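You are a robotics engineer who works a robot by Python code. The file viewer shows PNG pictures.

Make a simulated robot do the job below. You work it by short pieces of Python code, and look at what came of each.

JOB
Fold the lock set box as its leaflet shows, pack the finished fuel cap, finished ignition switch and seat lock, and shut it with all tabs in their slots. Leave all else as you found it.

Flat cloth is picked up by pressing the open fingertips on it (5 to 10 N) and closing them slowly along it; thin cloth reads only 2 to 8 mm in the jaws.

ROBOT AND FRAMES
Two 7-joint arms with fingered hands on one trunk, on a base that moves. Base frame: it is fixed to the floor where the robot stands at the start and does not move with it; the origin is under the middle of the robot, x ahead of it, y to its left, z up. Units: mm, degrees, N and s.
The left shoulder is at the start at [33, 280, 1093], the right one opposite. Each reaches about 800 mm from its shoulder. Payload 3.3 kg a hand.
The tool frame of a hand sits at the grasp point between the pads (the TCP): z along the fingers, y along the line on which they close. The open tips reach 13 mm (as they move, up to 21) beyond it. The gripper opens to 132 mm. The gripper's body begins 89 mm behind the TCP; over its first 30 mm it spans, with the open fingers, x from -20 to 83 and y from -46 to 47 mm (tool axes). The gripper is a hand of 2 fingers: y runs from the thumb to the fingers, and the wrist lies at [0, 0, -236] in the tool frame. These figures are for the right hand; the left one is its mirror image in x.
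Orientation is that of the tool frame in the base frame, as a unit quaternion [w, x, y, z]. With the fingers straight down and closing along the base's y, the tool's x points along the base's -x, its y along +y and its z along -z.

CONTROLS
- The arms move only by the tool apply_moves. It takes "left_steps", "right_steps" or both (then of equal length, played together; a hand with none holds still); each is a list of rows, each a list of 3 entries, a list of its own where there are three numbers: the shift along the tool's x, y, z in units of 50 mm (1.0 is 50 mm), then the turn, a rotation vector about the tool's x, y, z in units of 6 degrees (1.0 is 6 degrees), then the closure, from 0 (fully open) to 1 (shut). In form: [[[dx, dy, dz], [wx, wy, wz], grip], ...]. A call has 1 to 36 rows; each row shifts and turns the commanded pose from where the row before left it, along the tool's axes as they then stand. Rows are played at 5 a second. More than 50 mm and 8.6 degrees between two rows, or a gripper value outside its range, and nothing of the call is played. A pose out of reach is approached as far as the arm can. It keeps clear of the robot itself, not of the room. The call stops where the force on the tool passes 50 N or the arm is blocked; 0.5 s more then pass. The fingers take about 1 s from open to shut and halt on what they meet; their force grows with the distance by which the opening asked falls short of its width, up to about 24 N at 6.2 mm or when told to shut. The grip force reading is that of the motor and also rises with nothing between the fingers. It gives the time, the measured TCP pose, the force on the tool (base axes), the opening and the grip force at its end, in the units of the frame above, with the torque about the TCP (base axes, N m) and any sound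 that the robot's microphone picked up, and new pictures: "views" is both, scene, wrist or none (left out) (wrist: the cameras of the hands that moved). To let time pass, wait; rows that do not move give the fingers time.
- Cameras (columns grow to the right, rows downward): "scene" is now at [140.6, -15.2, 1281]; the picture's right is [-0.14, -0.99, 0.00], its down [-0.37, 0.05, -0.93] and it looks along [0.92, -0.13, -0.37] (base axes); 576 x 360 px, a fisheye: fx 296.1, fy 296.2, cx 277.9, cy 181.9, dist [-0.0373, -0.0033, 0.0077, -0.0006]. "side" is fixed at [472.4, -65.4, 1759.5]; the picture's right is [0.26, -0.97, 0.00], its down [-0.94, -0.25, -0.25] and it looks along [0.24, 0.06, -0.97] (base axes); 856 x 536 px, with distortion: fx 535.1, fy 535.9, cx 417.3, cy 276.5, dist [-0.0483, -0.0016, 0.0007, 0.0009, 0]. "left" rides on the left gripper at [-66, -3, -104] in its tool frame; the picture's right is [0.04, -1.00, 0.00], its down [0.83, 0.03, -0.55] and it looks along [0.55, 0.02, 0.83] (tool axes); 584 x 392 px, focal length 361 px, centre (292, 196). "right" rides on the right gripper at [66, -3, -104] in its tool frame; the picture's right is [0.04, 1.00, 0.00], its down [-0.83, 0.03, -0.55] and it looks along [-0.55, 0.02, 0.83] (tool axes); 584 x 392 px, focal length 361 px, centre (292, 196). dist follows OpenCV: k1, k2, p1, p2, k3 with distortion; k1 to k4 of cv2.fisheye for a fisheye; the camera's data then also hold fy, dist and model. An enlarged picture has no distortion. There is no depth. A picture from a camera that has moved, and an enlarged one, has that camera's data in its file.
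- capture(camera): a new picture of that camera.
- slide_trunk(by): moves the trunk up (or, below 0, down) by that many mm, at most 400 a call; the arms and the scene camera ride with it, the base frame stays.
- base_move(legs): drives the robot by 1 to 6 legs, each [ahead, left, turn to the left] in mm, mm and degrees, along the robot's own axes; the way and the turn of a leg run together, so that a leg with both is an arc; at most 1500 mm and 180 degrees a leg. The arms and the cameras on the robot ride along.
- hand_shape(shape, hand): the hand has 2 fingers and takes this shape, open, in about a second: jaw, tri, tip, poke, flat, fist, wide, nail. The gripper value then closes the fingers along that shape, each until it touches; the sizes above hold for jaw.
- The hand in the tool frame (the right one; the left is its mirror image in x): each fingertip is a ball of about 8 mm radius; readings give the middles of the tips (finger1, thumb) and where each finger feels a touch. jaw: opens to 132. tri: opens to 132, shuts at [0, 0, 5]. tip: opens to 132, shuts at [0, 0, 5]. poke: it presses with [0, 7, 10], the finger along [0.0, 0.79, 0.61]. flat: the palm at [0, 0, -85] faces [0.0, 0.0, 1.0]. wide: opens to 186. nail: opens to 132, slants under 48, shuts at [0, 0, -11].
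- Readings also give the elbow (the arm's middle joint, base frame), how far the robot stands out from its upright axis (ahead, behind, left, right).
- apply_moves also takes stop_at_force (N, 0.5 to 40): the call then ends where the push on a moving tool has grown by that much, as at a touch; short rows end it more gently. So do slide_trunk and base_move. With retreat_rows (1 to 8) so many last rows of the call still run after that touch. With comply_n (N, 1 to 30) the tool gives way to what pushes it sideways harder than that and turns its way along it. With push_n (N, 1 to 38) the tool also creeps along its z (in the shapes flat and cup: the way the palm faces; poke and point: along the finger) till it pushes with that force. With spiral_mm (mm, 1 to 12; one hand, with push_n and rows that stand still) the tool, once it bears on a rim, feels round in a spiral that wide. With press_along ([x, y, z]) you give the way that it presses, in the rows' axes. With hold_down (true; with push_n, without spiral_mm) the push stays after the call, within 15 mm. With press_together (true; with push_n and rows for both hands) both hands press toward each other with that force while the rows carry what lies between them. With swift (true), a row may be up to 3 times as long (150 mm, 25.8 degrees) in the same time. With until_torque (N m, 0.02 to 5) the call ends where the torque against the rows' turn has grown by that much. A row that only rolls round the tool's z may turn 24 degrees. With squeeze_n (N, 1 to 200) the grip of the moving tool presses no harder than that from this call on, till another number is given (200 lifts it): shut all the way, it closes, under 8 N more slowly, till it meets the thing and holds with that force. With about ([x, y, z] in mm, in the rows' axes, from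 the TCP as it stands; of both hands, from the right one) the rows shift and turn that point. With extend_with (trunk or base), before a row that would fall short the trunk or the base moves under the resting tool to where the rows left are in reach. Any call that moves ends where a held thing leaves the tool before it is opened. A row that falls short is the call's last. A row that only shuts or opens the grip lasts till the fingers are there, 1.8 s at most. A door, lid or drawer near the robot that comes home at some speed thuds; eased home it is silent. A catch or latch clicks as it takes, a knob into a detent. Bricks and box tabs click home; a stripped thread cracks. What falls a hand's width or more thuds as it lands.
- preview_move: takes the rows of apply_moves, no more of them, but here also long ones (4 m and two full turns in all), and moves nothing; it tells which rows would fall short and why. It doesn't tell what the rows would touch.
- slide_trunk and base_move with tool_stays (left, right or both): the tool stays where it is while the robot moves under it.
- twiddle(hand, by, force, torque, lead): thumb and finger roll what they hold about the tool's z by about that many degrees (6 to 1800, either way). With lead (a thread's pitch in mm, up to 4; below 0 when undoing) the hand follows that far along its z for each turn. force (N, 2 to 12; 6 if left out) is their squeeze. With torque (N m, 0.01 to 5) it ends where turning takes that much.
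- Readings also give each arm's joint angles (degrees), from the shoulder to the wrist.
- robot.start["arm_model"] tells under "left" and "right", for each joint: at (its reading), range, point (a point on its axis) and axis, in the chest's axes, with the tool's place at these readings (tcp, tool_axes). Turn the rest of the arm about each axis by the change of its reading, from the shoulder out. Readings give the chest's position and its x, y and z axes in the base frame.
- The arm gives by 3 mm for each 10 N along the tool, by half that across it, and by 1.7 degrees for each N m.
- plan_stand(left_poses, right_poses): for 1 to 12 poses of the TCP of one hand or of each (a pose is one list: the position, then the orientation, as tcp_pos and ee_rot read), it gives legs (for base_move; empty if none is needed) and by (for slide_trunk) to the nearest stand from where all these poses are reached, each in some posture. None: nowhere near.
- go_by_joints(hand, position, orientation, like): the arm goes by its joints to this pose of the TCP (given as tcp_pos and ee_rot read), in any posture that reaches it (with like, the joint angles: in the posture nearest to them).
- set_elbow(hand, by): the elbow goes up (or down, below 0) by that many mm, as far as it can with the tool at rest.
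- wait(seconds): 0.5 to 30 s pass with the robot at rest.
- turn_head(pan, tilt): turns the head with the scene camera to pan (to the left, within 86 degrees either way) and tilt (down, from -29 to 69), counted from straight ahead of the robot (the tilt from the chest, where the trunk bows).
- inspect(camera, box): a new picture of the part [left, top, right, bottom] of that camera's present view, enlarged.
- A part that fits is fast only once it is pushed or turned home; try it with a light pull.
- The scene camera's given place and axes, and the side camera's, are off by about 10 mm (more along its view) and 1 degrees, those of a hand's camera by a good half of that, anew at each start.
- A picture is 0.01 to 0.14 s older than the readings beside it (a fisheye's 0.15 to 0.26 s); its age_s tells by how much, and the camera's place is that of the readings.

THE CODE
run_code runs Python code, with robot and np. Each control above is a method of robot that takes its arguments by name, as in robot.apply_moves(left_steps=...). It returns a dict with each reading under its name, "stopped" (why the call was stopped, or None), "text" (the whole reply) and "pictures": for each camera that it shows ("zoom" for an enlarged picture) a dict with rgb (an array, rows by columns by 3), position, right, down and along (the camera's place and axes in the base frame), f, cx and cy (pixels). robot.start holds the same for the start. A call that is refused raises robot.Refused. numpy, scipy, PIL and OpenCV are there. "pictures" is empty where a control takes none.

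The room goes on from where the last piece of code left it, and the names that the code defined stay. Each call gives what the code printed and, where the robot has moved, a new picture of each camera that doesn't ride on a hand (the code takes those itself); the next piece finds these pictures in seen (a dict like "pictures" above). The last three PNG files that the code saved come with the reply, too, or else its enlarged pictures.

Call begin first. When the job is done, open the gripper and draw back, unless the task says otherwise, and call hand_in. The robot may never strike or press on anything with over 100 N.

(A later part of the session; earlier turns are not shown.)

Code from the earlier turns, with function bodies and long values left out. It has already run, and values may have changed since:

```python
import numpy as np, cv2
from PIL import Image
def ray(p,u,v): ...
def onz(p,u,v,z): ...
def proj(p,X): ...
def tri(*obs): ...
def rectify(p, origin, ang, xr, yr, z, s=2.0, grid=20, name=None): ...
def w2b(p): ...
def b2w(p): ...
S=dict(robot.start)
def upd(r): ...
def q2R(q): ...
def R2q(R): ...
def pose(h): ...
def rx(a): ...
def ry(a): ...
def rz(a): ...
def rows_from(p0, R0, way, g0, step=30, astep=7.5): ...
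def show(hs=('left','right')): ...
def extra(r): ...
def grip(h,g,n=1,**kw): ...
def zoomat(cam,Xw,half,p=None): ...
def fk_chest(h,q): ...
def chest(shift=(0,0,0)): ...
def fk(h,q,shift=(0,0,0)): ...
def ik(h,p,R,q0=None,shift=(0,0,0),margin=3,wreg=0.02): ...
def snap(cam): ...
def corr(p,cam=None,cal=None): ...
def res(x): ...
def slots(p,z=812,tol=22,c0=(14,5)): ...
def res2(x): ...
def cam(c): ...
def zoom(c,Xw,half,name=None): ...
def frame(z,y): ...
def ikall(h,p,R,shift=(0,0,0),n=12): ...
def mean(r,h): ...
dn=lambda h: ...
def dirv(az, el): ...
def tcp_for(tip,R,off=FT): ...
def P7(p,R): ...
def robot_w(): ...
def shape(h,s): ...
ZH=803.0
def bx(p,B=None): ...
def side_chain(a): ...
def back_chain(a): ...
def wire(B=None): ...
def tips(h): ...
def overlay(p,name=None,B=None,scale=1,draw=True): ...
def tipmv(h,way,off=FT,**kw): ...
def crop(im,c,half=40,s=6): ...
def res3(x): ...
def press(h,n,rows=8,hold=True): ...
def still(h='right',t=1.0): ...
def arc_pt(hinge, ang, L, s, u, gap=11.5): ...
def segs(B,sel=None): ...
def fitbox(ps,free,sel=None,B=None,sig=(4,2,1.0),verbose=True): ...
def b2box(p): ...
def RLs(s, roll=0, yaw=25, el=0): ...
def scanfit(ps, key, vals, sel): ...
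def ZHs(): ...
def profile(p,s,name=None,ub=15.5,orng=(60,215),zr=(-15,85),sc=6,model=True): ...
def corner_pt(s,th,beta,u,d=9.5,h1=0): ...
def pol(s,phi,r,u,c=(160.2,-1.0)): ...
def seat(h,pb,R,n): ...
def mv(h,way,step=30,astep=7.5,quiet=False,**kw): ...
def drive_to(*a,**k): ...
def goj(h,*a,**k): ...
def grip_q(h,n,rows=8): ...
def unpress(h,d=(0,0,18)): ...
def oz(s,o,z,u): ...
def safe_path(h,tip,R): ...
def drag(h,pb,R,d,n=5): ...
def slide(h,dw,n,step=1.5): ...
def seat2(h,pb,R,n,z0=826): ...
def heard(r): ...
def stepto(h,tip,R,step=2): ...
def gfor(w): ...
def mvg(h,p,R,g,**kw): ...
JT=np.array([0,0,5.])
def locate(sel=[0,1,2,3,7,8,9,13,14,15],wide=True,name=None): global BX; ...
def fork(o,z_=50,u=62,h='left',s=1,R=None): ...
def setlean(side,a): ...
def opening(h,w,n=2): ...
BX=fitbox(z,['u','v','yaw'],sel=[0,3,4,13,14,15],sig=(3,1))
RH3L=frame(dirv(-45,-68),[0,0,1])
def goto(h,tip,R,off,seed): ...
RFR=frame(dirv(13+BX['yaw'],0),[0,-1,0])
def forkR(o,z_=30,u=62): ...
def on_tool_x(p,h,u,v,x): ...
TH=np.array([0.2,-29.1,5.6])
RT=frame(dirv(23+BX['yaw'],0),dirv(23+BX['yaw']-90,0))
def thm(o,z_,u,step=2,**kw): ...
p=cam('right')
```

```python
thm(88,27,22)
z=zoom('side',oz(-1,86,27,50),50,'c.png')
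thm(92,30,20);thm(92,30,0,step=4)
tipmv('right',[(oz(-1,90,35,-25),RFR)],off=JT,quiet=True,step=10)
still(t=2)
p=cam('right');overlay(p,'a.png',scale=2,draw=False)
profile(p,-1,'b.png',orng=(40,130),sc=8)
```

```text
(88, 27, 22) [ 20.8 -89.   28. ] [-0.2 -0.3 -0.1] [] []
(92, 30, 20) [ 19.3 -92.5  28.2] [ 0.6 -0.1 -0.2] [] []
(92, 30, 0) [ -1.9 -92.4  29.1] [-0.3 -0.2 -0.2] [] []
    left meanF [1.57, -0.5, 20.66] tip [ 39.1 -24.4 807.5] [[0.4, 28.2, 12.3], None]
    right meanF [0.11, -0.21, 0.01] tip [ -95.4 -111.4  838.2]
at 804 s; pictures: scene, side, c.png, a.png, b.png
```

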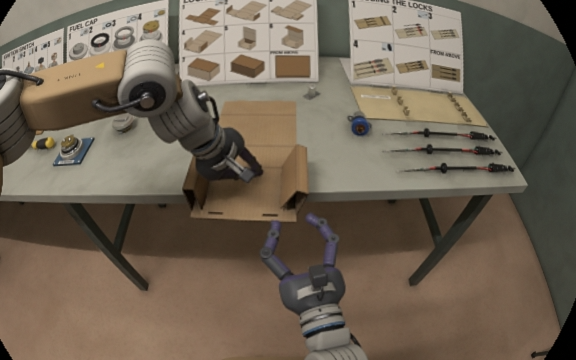

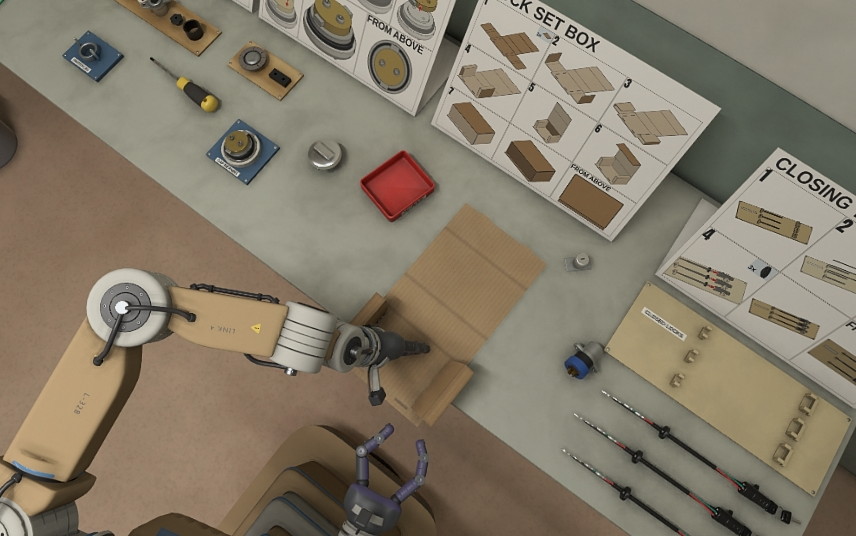

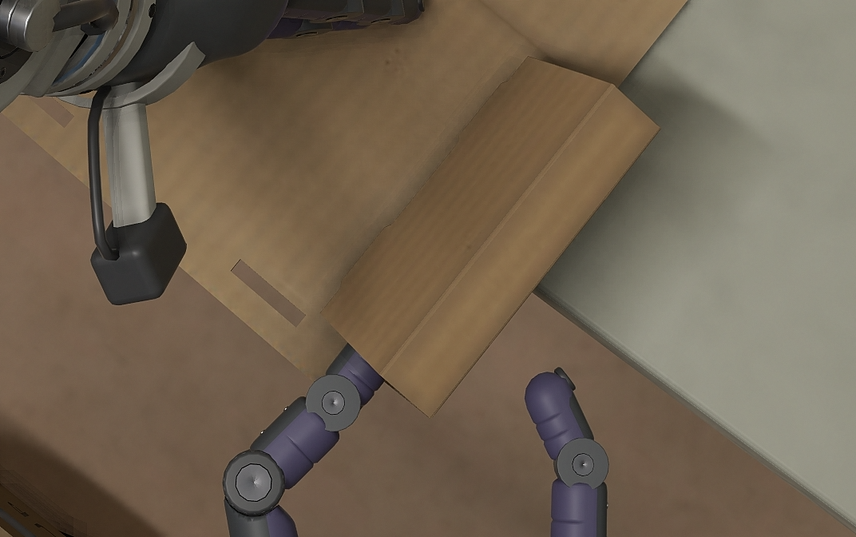

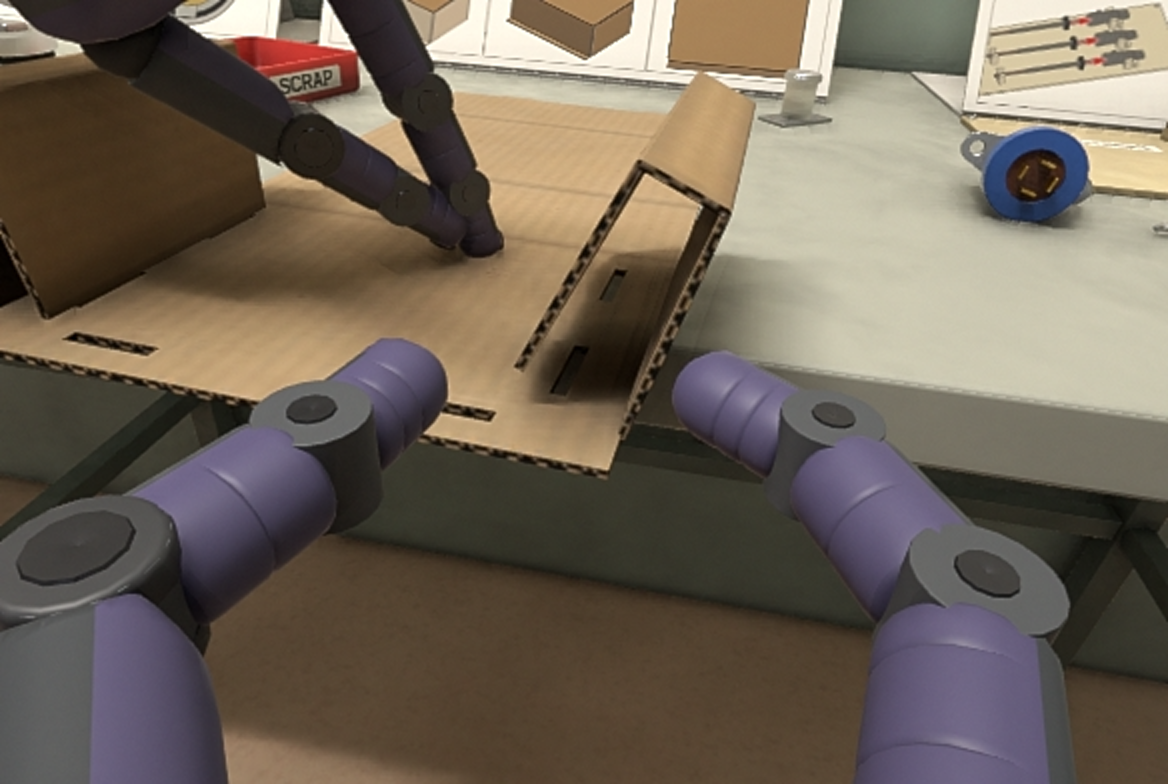

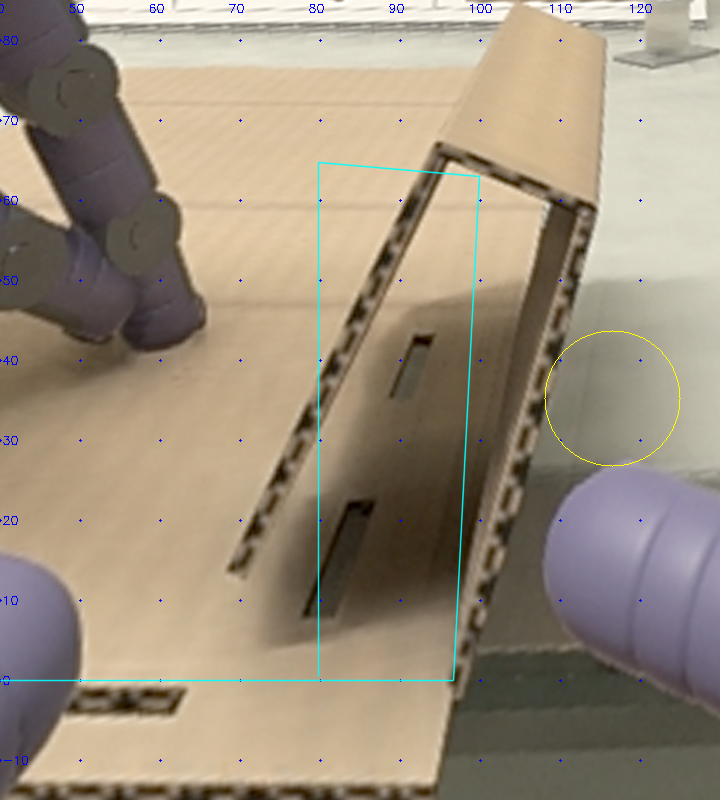

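```python
tipmv('right',[(oz(-1,93,38,-20),RFR),(oz(-1,93,38,50),RFR)],off=JT,quiet=True,step=10,stop_at_force=4)
for o in (88,84,81,78):
    forkR(o,38,50)
p=cam('right');overlay(p,'a.png',scale=2,draw=False)
z=zoom('side',oz(-1,86,27,60),60,'b.png')
```

```text
88 [array([  55.7, -116.1,   37.9]), array([ 40.7, -59.9,  37.5])] [-0.4 -1.1  0.1] [] []
84 [array([  55.1, -110.9,   39.4]), array([ 40.5, -55.4,  38.9])] [ 0.1 -2.   1.1] [] []
81 [array([  55.5, -109.4,   37. ]), array([ 40.8, -53.9,  36.5])] [-0.3 -2.2  1.1] [] []
78 [array([  56. , -106.2,   38.2]), array([ 40.5, -50.4,  37.7])] [-0.9 -2.2  1.1] [] []
at 813 s; pictures: scene, side, a.png, b.png
```

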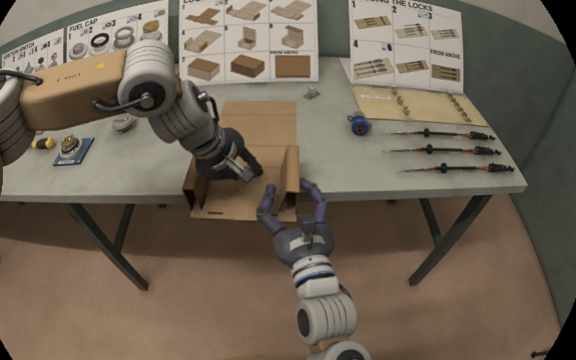

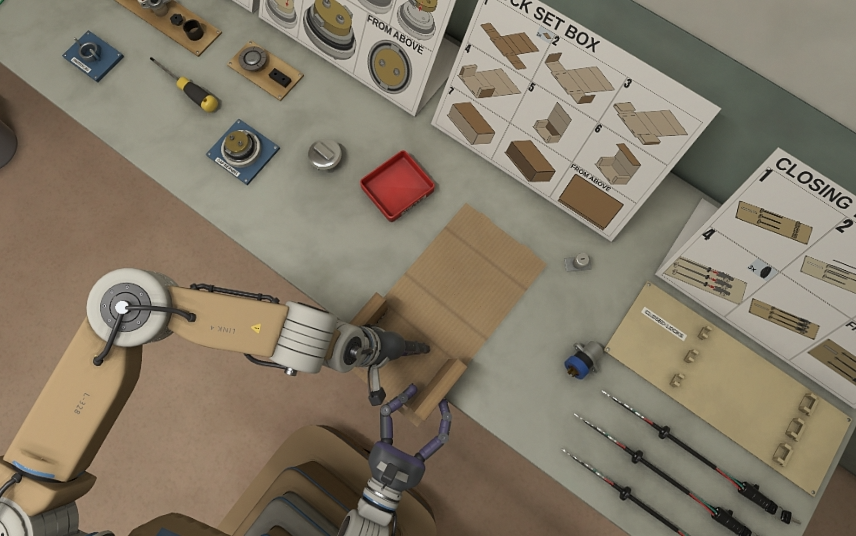

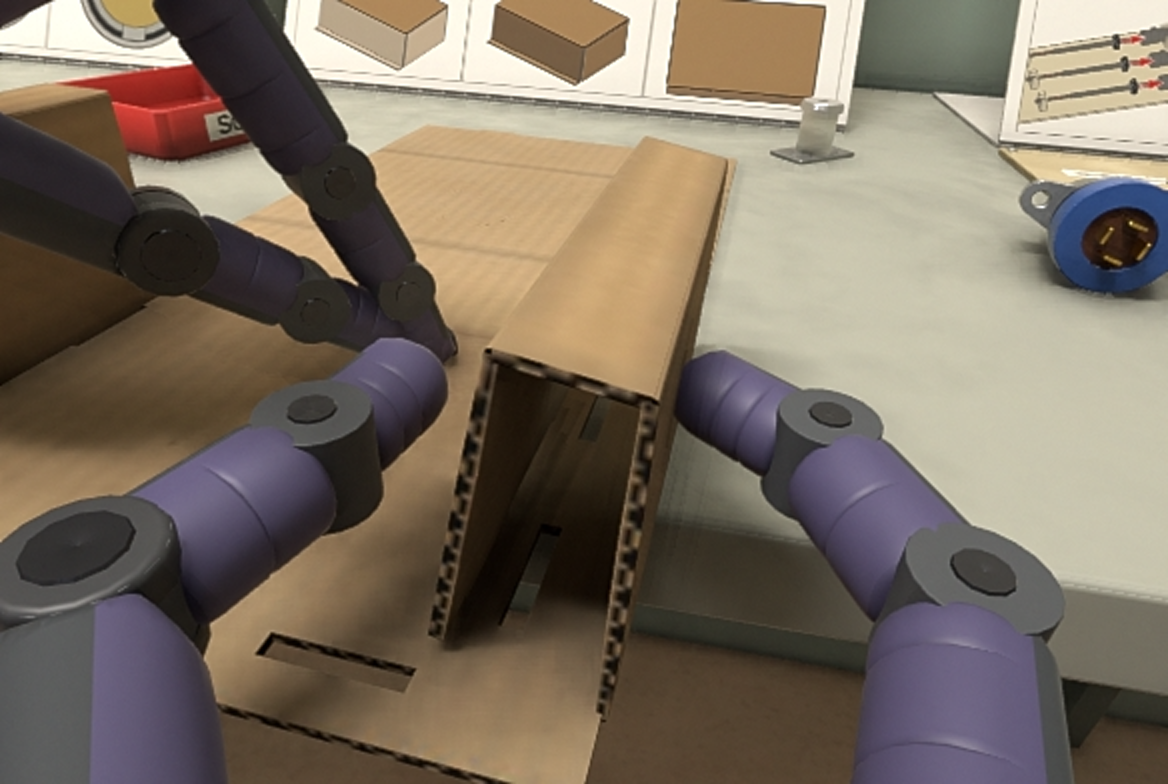

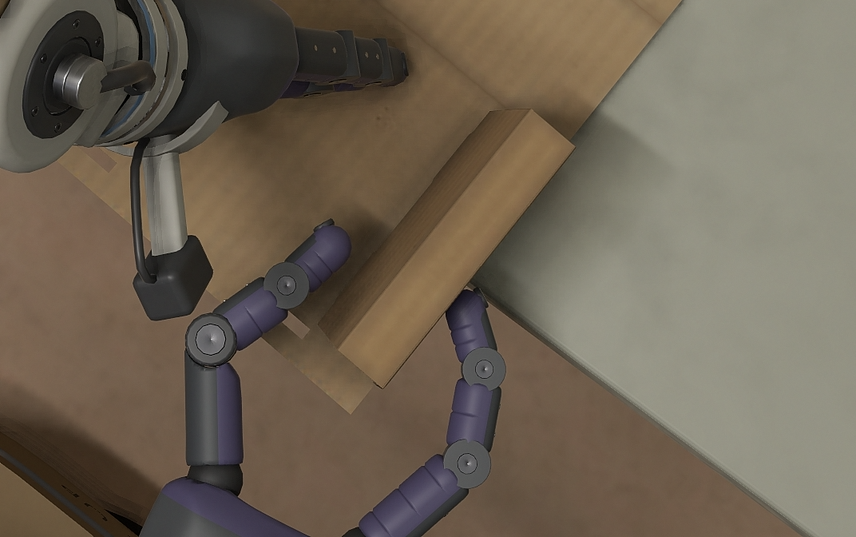

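```python
forkR(75,38,50);forkR(73,38,50)
still(t=3)
z=zoom('side',oz(-1,86,27,60),60,'c.png')
forkR(78,38,50);forkR(84,38,50)
p=cam('right');overlay(p,'a.png',scale=2,draw=False)
z=zoom('side',oz(-1,86,27,60),60,'b.png')
```

```text
75 [array([  56.8, -101.4,   37.6]), array([ 41.5, -45.6,  37.1])] [-0.6 -2.7  1. ] [] []
73 [array([  55.4, -102.1,   37.9]), array([ 40.1, -46.2,  37.5])] [-1.3 -2.9  0.7] [] []
    left meanF [0.03, 1.04, 20.43] tip [ 39.9 -26.1 807.4] [[-0.4, 28.2, 12.8], None]
    right meanF [-0.8, -3.13, 0.71] tip [ -22.  -101.3  841. ] [[-1.1, 22.2, 6.8], None]
78 [array([  55.9, -102.6,   37.3]), array([ 40.4, -48.6,  36.7])] [0.  0.2 0.4] [] []
84 [array([  56.8, -109.5,   38.9]), array([ 41.3, -55.5,  38.4])] [-0.4  0.3 -0.2] [] []
at 822 s; pictures: scene, side, c.png, a.png, b.png
```

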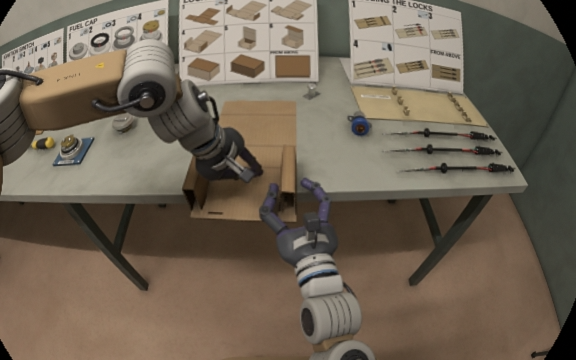

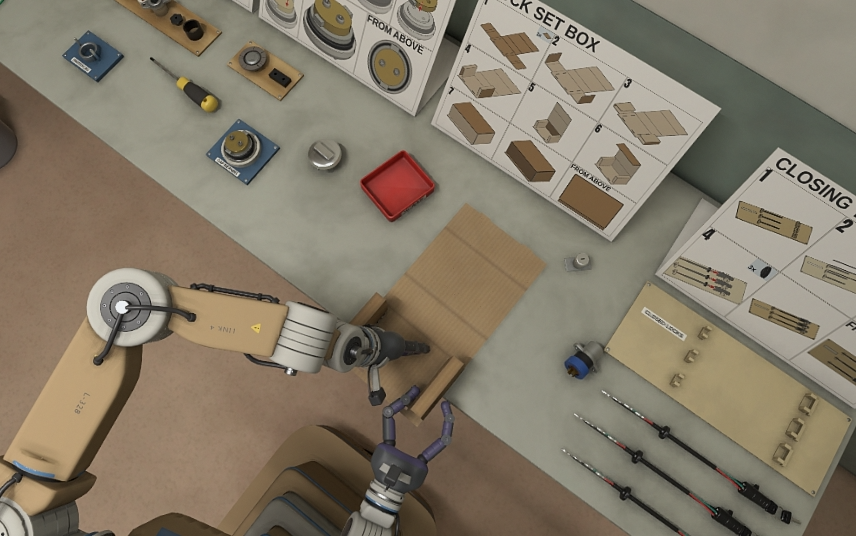

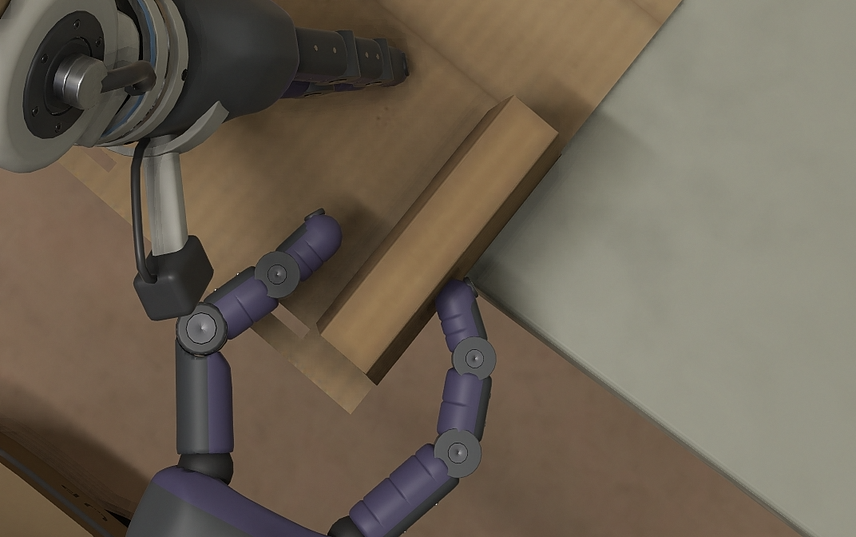

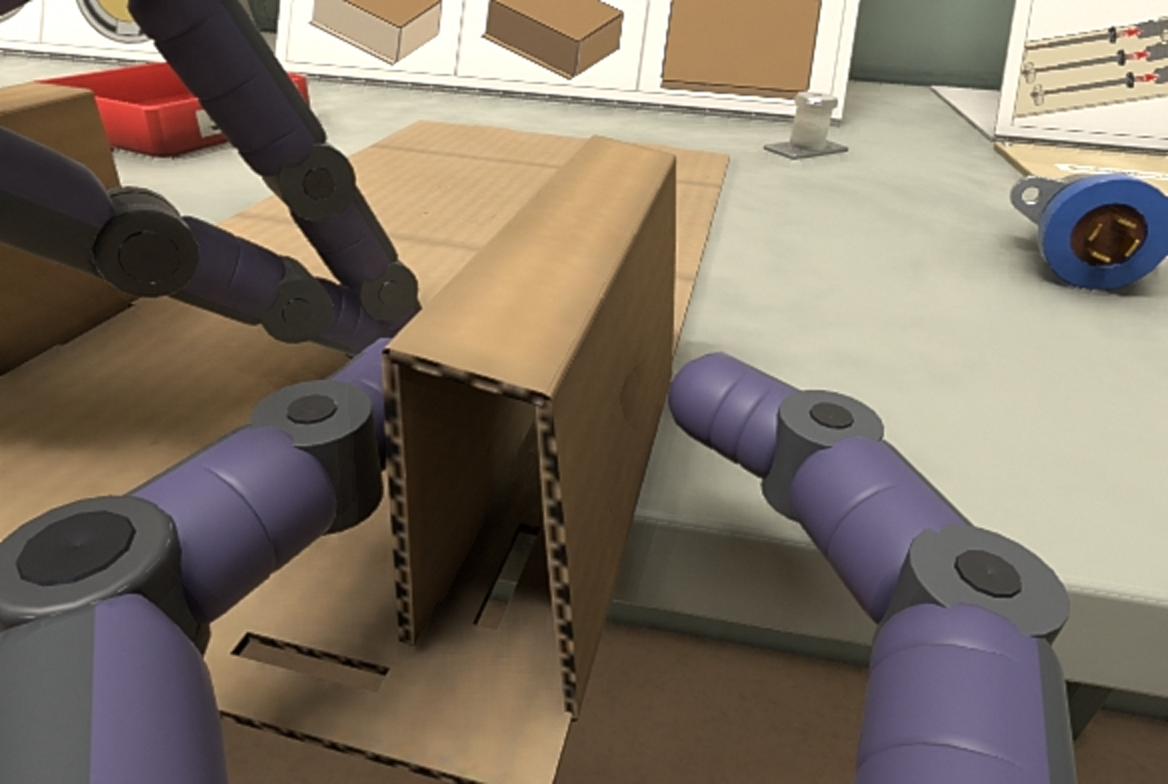

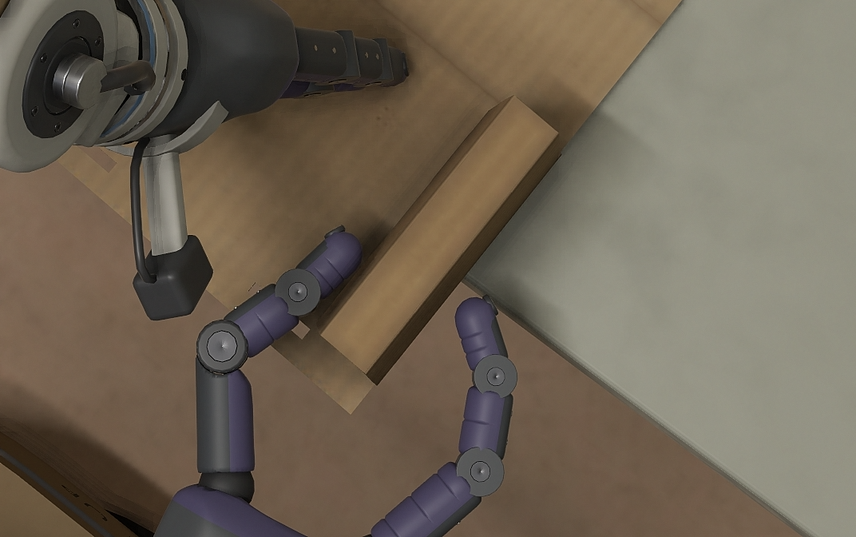

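```python
forkR(82,18,55)
for o in (86,88,90,92,94):
    f=forkR(o,18,55)
p=cam('right');overlay(p,'a.png',scale=2,draw=False)
z=zoom('side',oz(-1,86,27,60),60,'b.png')
```

```text
82 [array([  62. , -107.9,   17.6]), array([ 46.4, -53.8,  17.1])] [ 0.  -0.3 -0.1] [] []
86 [array([  62.1, -111.4,   18.4]), array([ 46.7, -57.3,  17.5])] [-0.6  0.5 -0.1] [] []
88 [array([  61.1, -112.7,   19.4]), array([ 47.6, -59.4,  18.8])] [-0.3  1.8 -0.1] [] []
90 [array([  62.3, -116.3,   17.6]), array([ 49.2, -63.6,  16.8])] [0.2 1.4 0.7] [] []
92 [array([  62.1, -117.6,   17.1]), array([ 49.7, -64.3,  17.4])] [-0.1  1.7  0.3] [] []
94 [array([  63. , -119.6,   17.5]), array([ 49.7, -66.4,  17. ])] [ 0.1  1.  -0.9] [] []
at 831 s; pictures: scene, side, a.png, b.png
```

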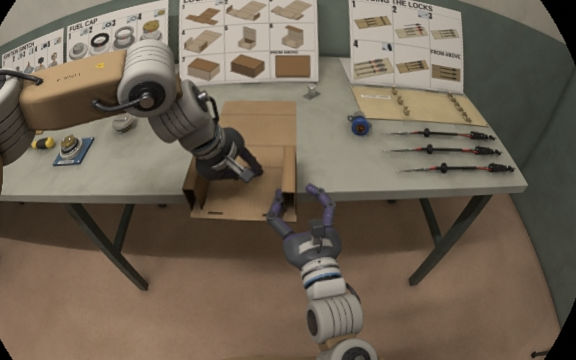

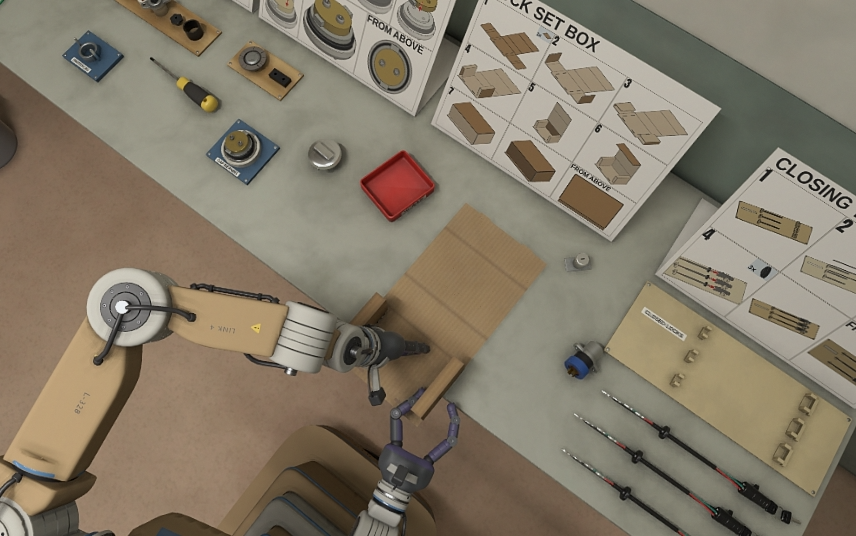

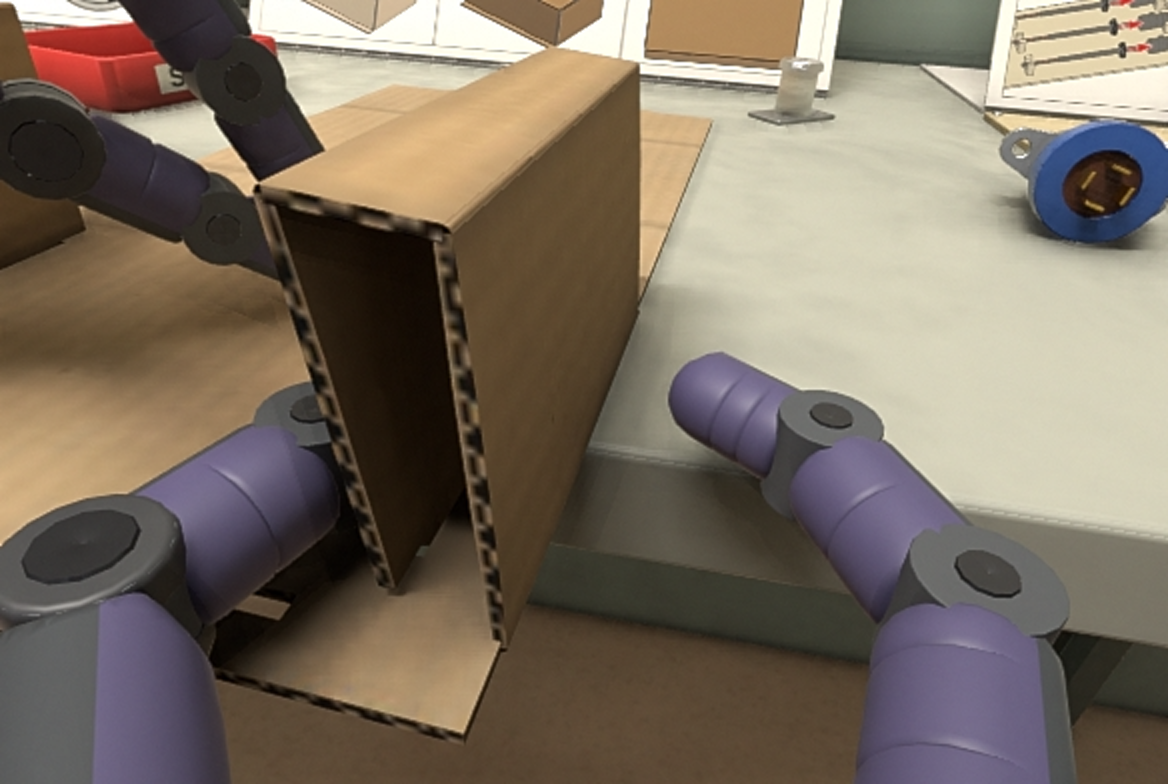

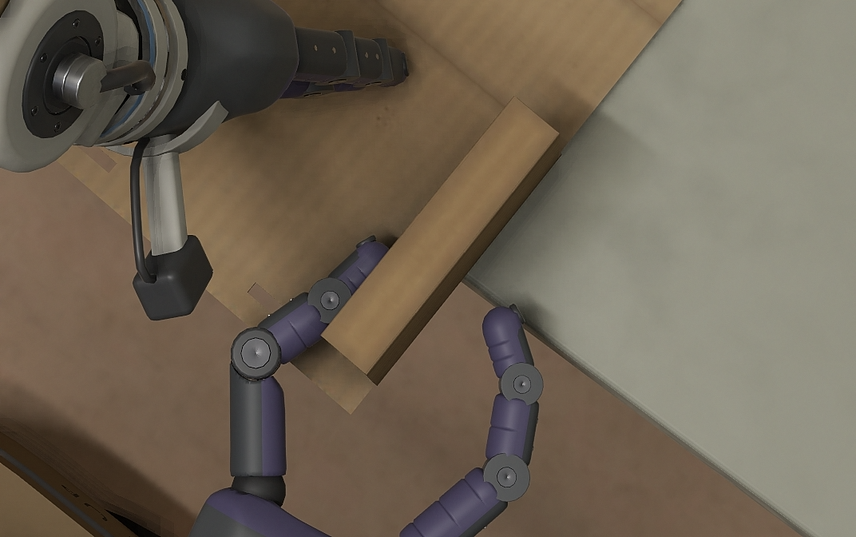

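```python
unpress('left',(0,0,20))
tipmv('left',[(bx([108,-15,ZH+85]),RH3L),(oz(-1,79,85,100),RH3L)],quiet=True,step=15)
stepto('left',oz(-1,79,77,100),RH3L)
p=cam('right');overlay(p,'a.png',scale=2,draw=False)
z=zoom('side',oz(-1,86,27,60),60,'b.png')
for zz in (74,72,70,68):
    r=stepto('left',oz(-1,79,zz,100),RH3L)
    if heard(r) or S['left_force'][2]>8: break
p=cam('right');overlay(p,'c.png',scale=2,draw=False)
```

```text
[100.3 -77.8  77.7] F [ 1.1 -0.6  0.3] []
   [100.1 -78.1  74.3] F [-0.8  0.3  0.2] []
   [100.2 -78.4  73. ] F [-1.2  0.3  0. ] []
   [ 99.3 -79.3  71.3] F [0.2 0.3 1.6] []
   [ 98.8 -79.3  70. ] F [-0.1  1.   2.6] []
at 840 s; pictures: scene, side, a.png, b.png, c.png
```

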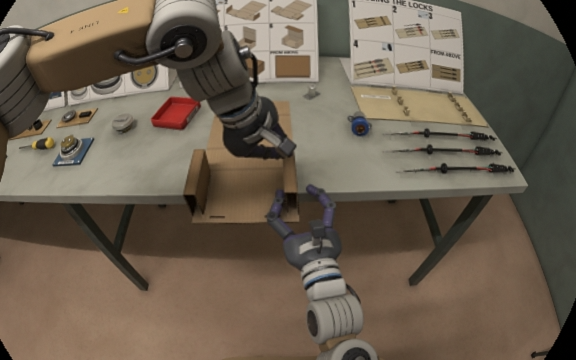

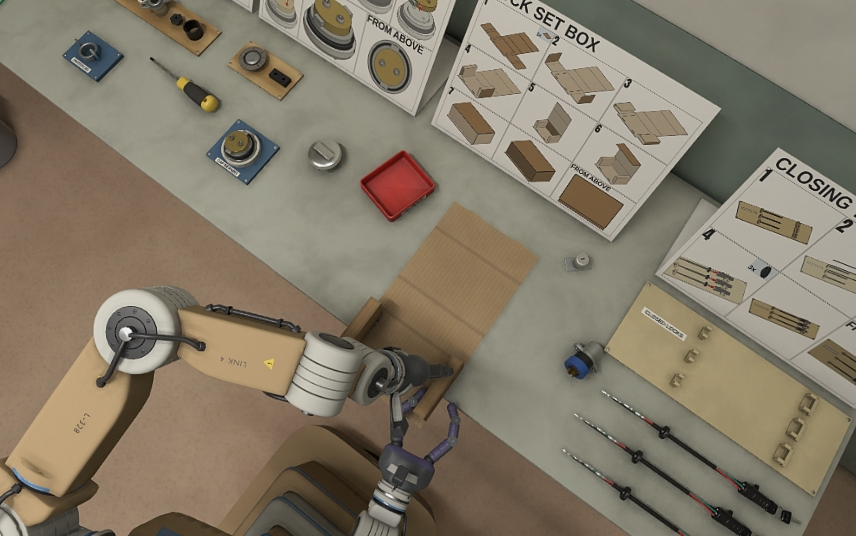

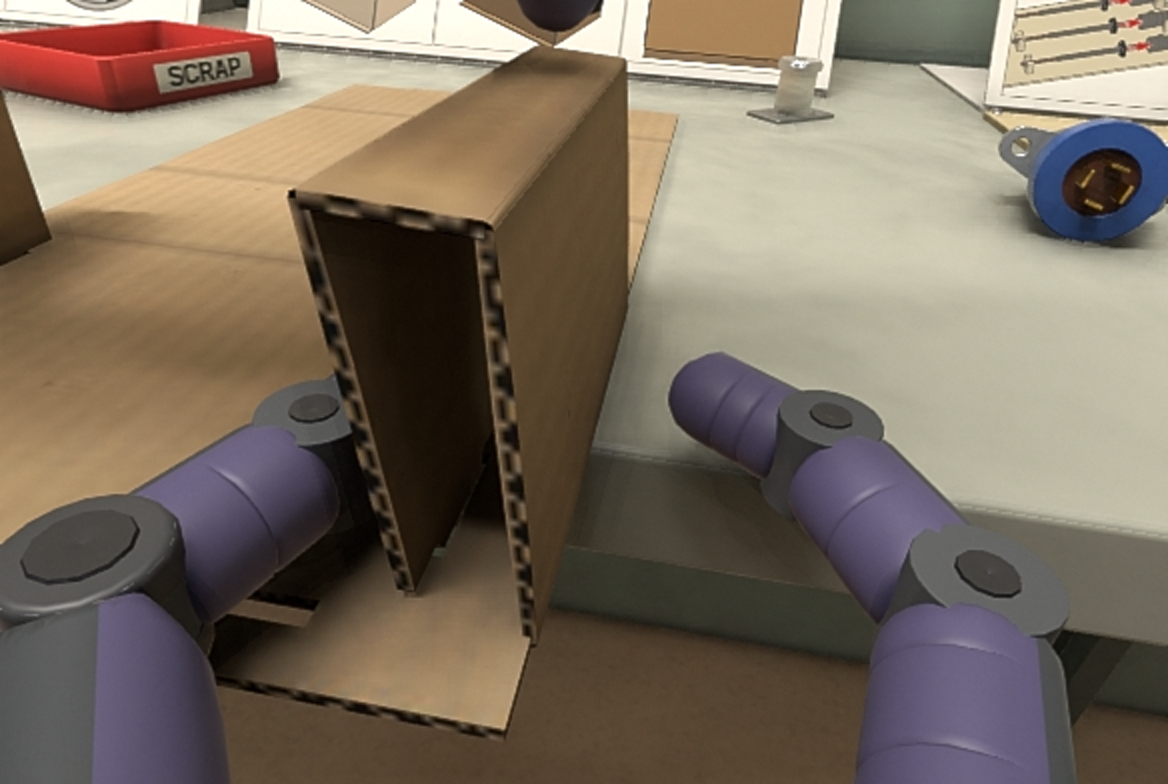

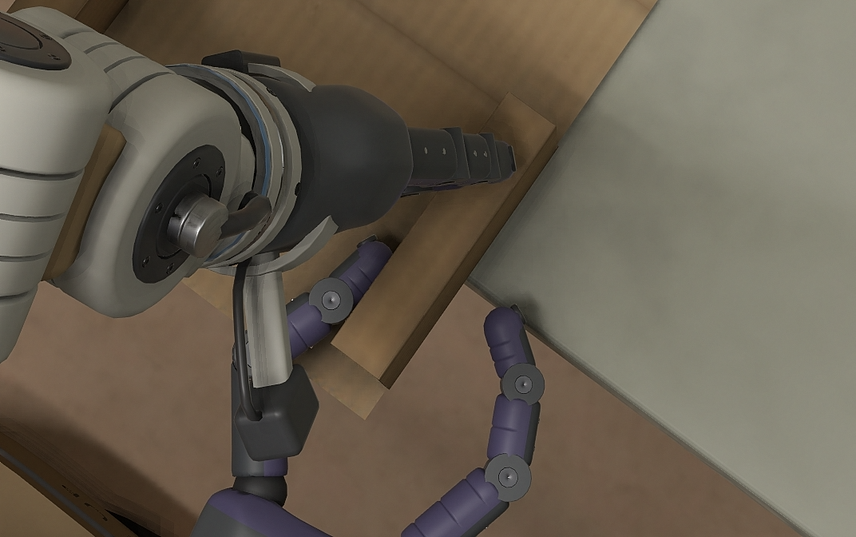

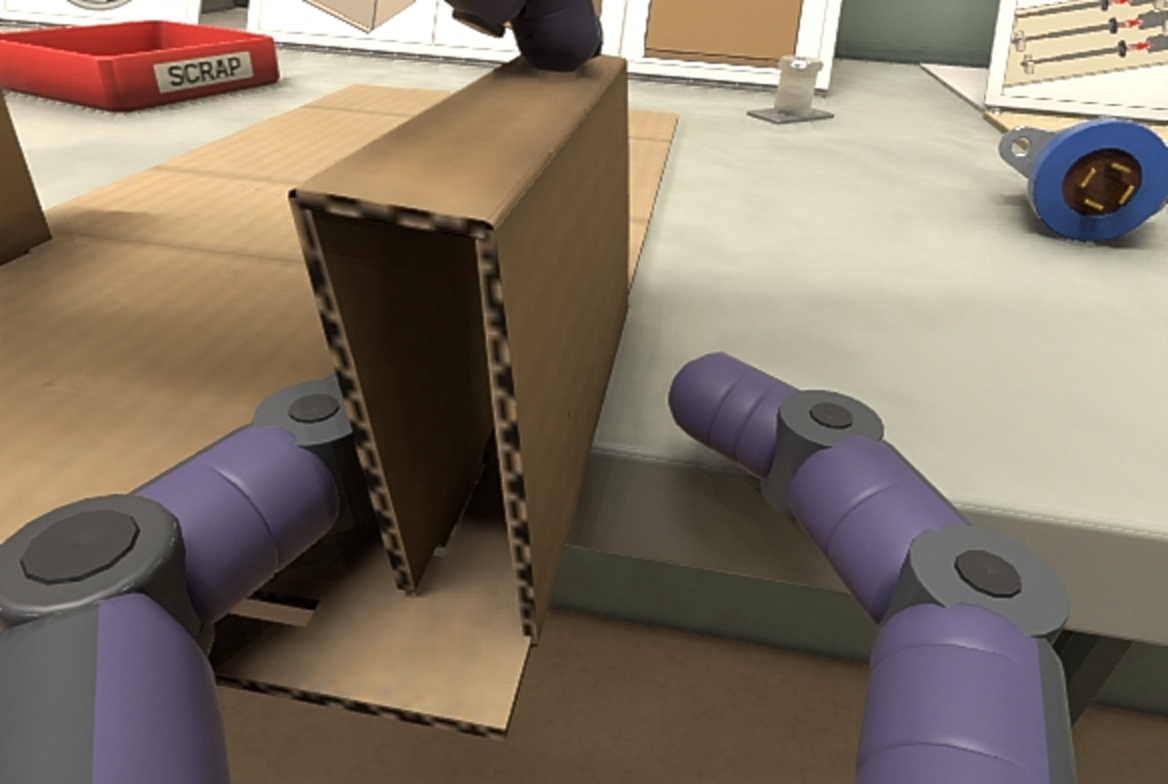

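```python
BX0=dict(BX)
BX['yaw']+=2.5;BX['v']-=4
z=locate(sel=[0,13,14,15],wide=True,name='b.png')
print(BX)
print([b2box(t)-[0,0,ZH] for t in tips('right')],b2box(tips('left')[0])-[0,0,ZH])
p=cam('right');profile(p,-1,'a.png',orng=(40,130),sc=8)
```

```text
fit {'u': -75.4, 'v': -2.0, 'yaw': 0.2, 'R': [87, 88, 95], 'L': [90, 90, 90], 'B': [0, 0, 0]}
{'u': -75.38039922135361, 'v': -1.9863045000405206, 'yaw': 0.1712295591282002, 'R': [87, 88, 95], 'L': [90, 90, 90], 'B': [0, 0, 0]}
[array([  60. , -118.5,   17.2]), array([ 50.2, -64.5,  16.8])] [ 97.9 -79.9  70. ]
at 840 s; pictures: b.png, a.png
```

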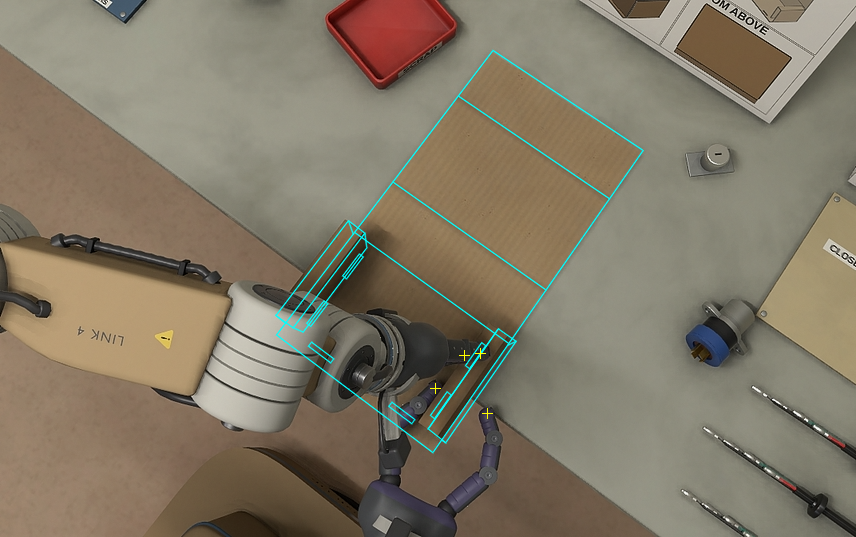

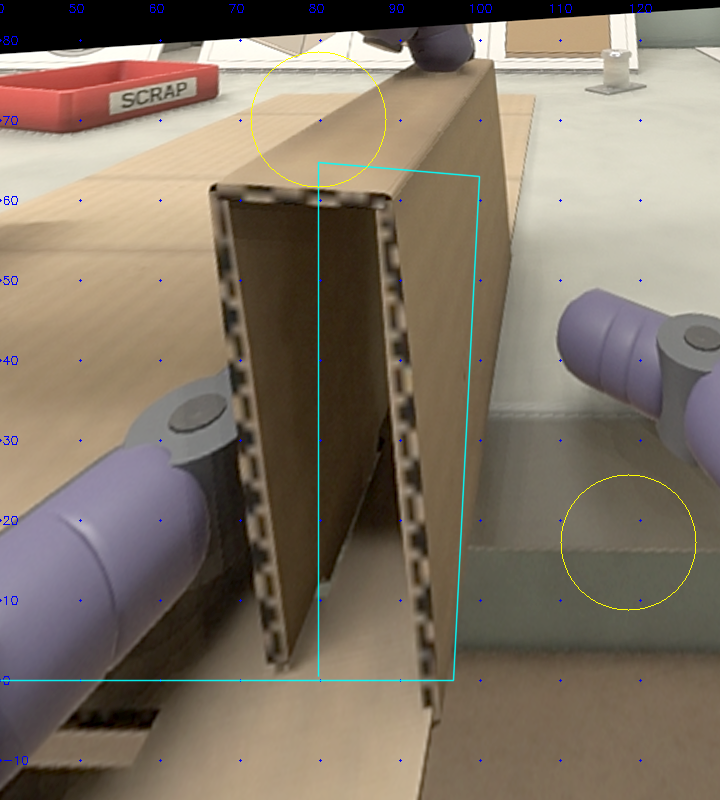

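```python
for zz in (66,64,62,60):
    r=stepto('left',oz(-1,80,zz,98),RH3L)
    if S['left_force'][2]>12: break
r=still(t=1);print(heard(r))
p=cam('right');overlay(p,'a.png',scale=2,draw=False)
```

```text
[ 99.  -79.5  69. ] F [0.7 1.8 5. ] []
   [ 99.3 -81.1  68.7] F [-2.6  2.3  9.4] []
   [ 99.6 -81.1  68.4] F [-1.1  2.6 12.2] []
    left meanF [1.08, 0.85, 13.04] tip [ 23.9 -80.2 871.5] [[-0.1, 28.6, 11.8], None]
    right meanF [-0.25, -0.33, -0.11] tip [ -15.1 -120.1  820.3] 
[]
at 843 s; pictures: scene, side, a.png
```

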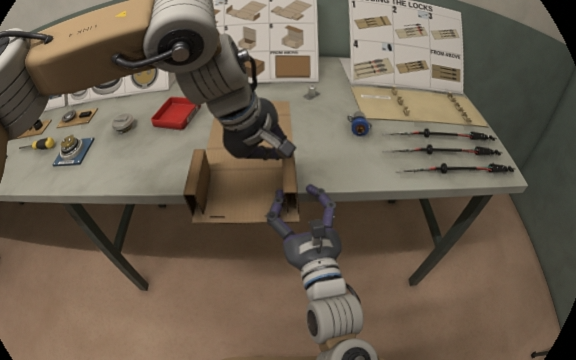

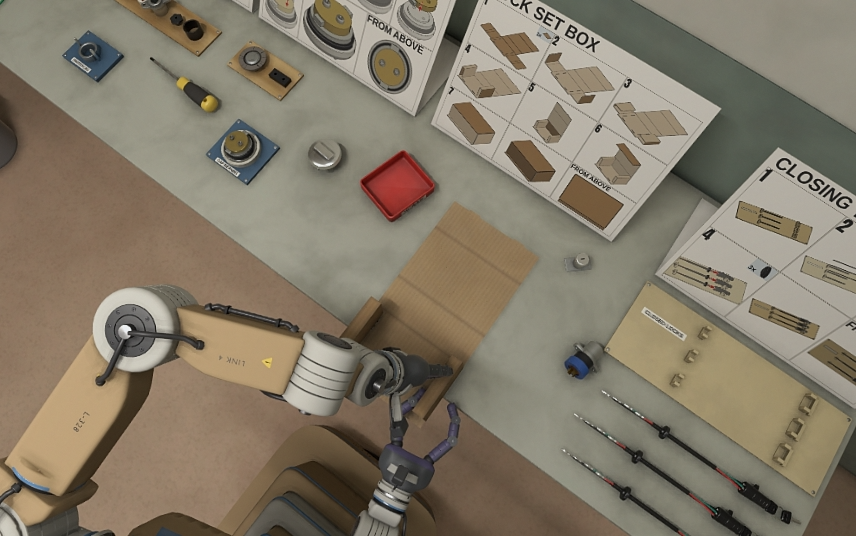

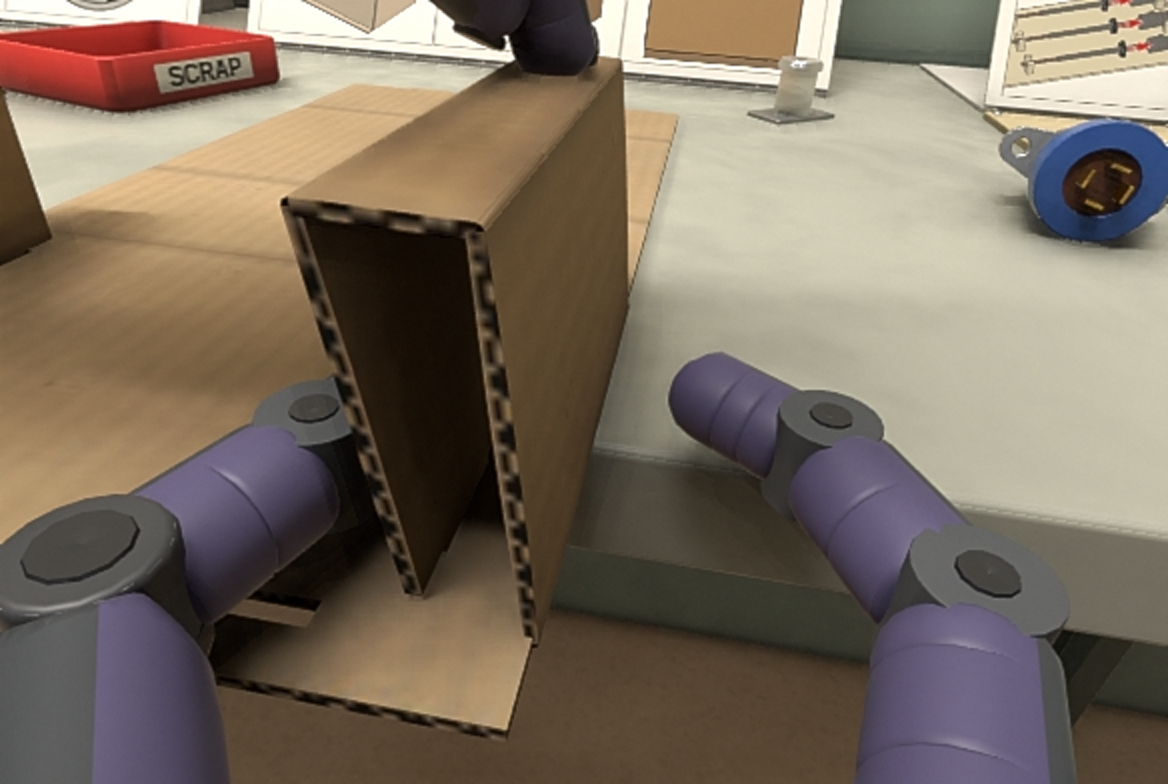

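```python
z=zoom('right',oz(-1,80,3,35),60,'a.png')
im=Image.open('a.png');a=np.array(im).astype(float);Image.fromarray((255*(a/255)**0.55).astype(np.uint8)).save('a.png')
print(S.get('heard'))
```

```text
click, click
at 843 s; pictures: a.png
```

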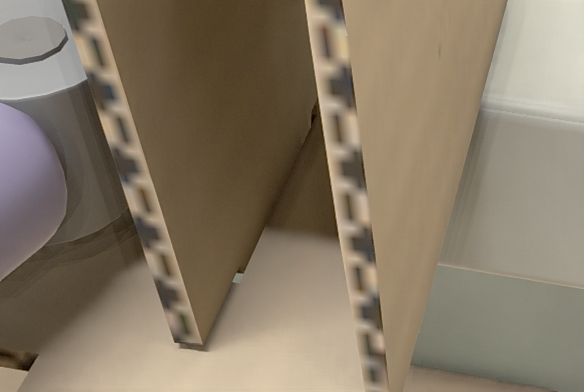

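```python
HL=[]
def upd(r):
    for k,v in r.items():
        if k not in('pictures',): S[k]=v
    if 'heard' in r: HL.append((r['time_s'],r['heard']));print('   ** HEARD',r['time_s'],r['heard'])
    return r
for i in range(3):
    slide('left',(0,-2.5,0),16)
p=cam('right');overlay(p,'a.png',scale=2,draw=False)
profile(p,-1,'b.png',orng=(40,130),sc=8)
```

```text
>> left_touch: [[-0.2, 28.4, 12.9], -] | left joints allow a turn about the tool's z of: [320.0, -50.0]
   left [ 99.2 -80.3 871.1] FL [ 1.   4.4 16.8] FR [ 0.3  0.  -1. ]
  >> left_touch: [[-0.4, 29.7, 13.5], -] | left joints allow a turn about the tool's z of: [320.0, -50.0]
   left [ 98.1 -82.2 871.4] FL [-1.3  3.9 15. ] FR [0.5 0.5 0. ]
  >> left_touch: [[-0.2, 29.2, 12.7], -] | left joints allow a turn about the tool's z of: [320.0, -50.0]
   left [100.2 -84.7 872.7] FL [ 0.2  4.3 18.1] FR [-0.1  0.4  0.6]
at 846 s; pictures: scene, side, a.png, b.png
```

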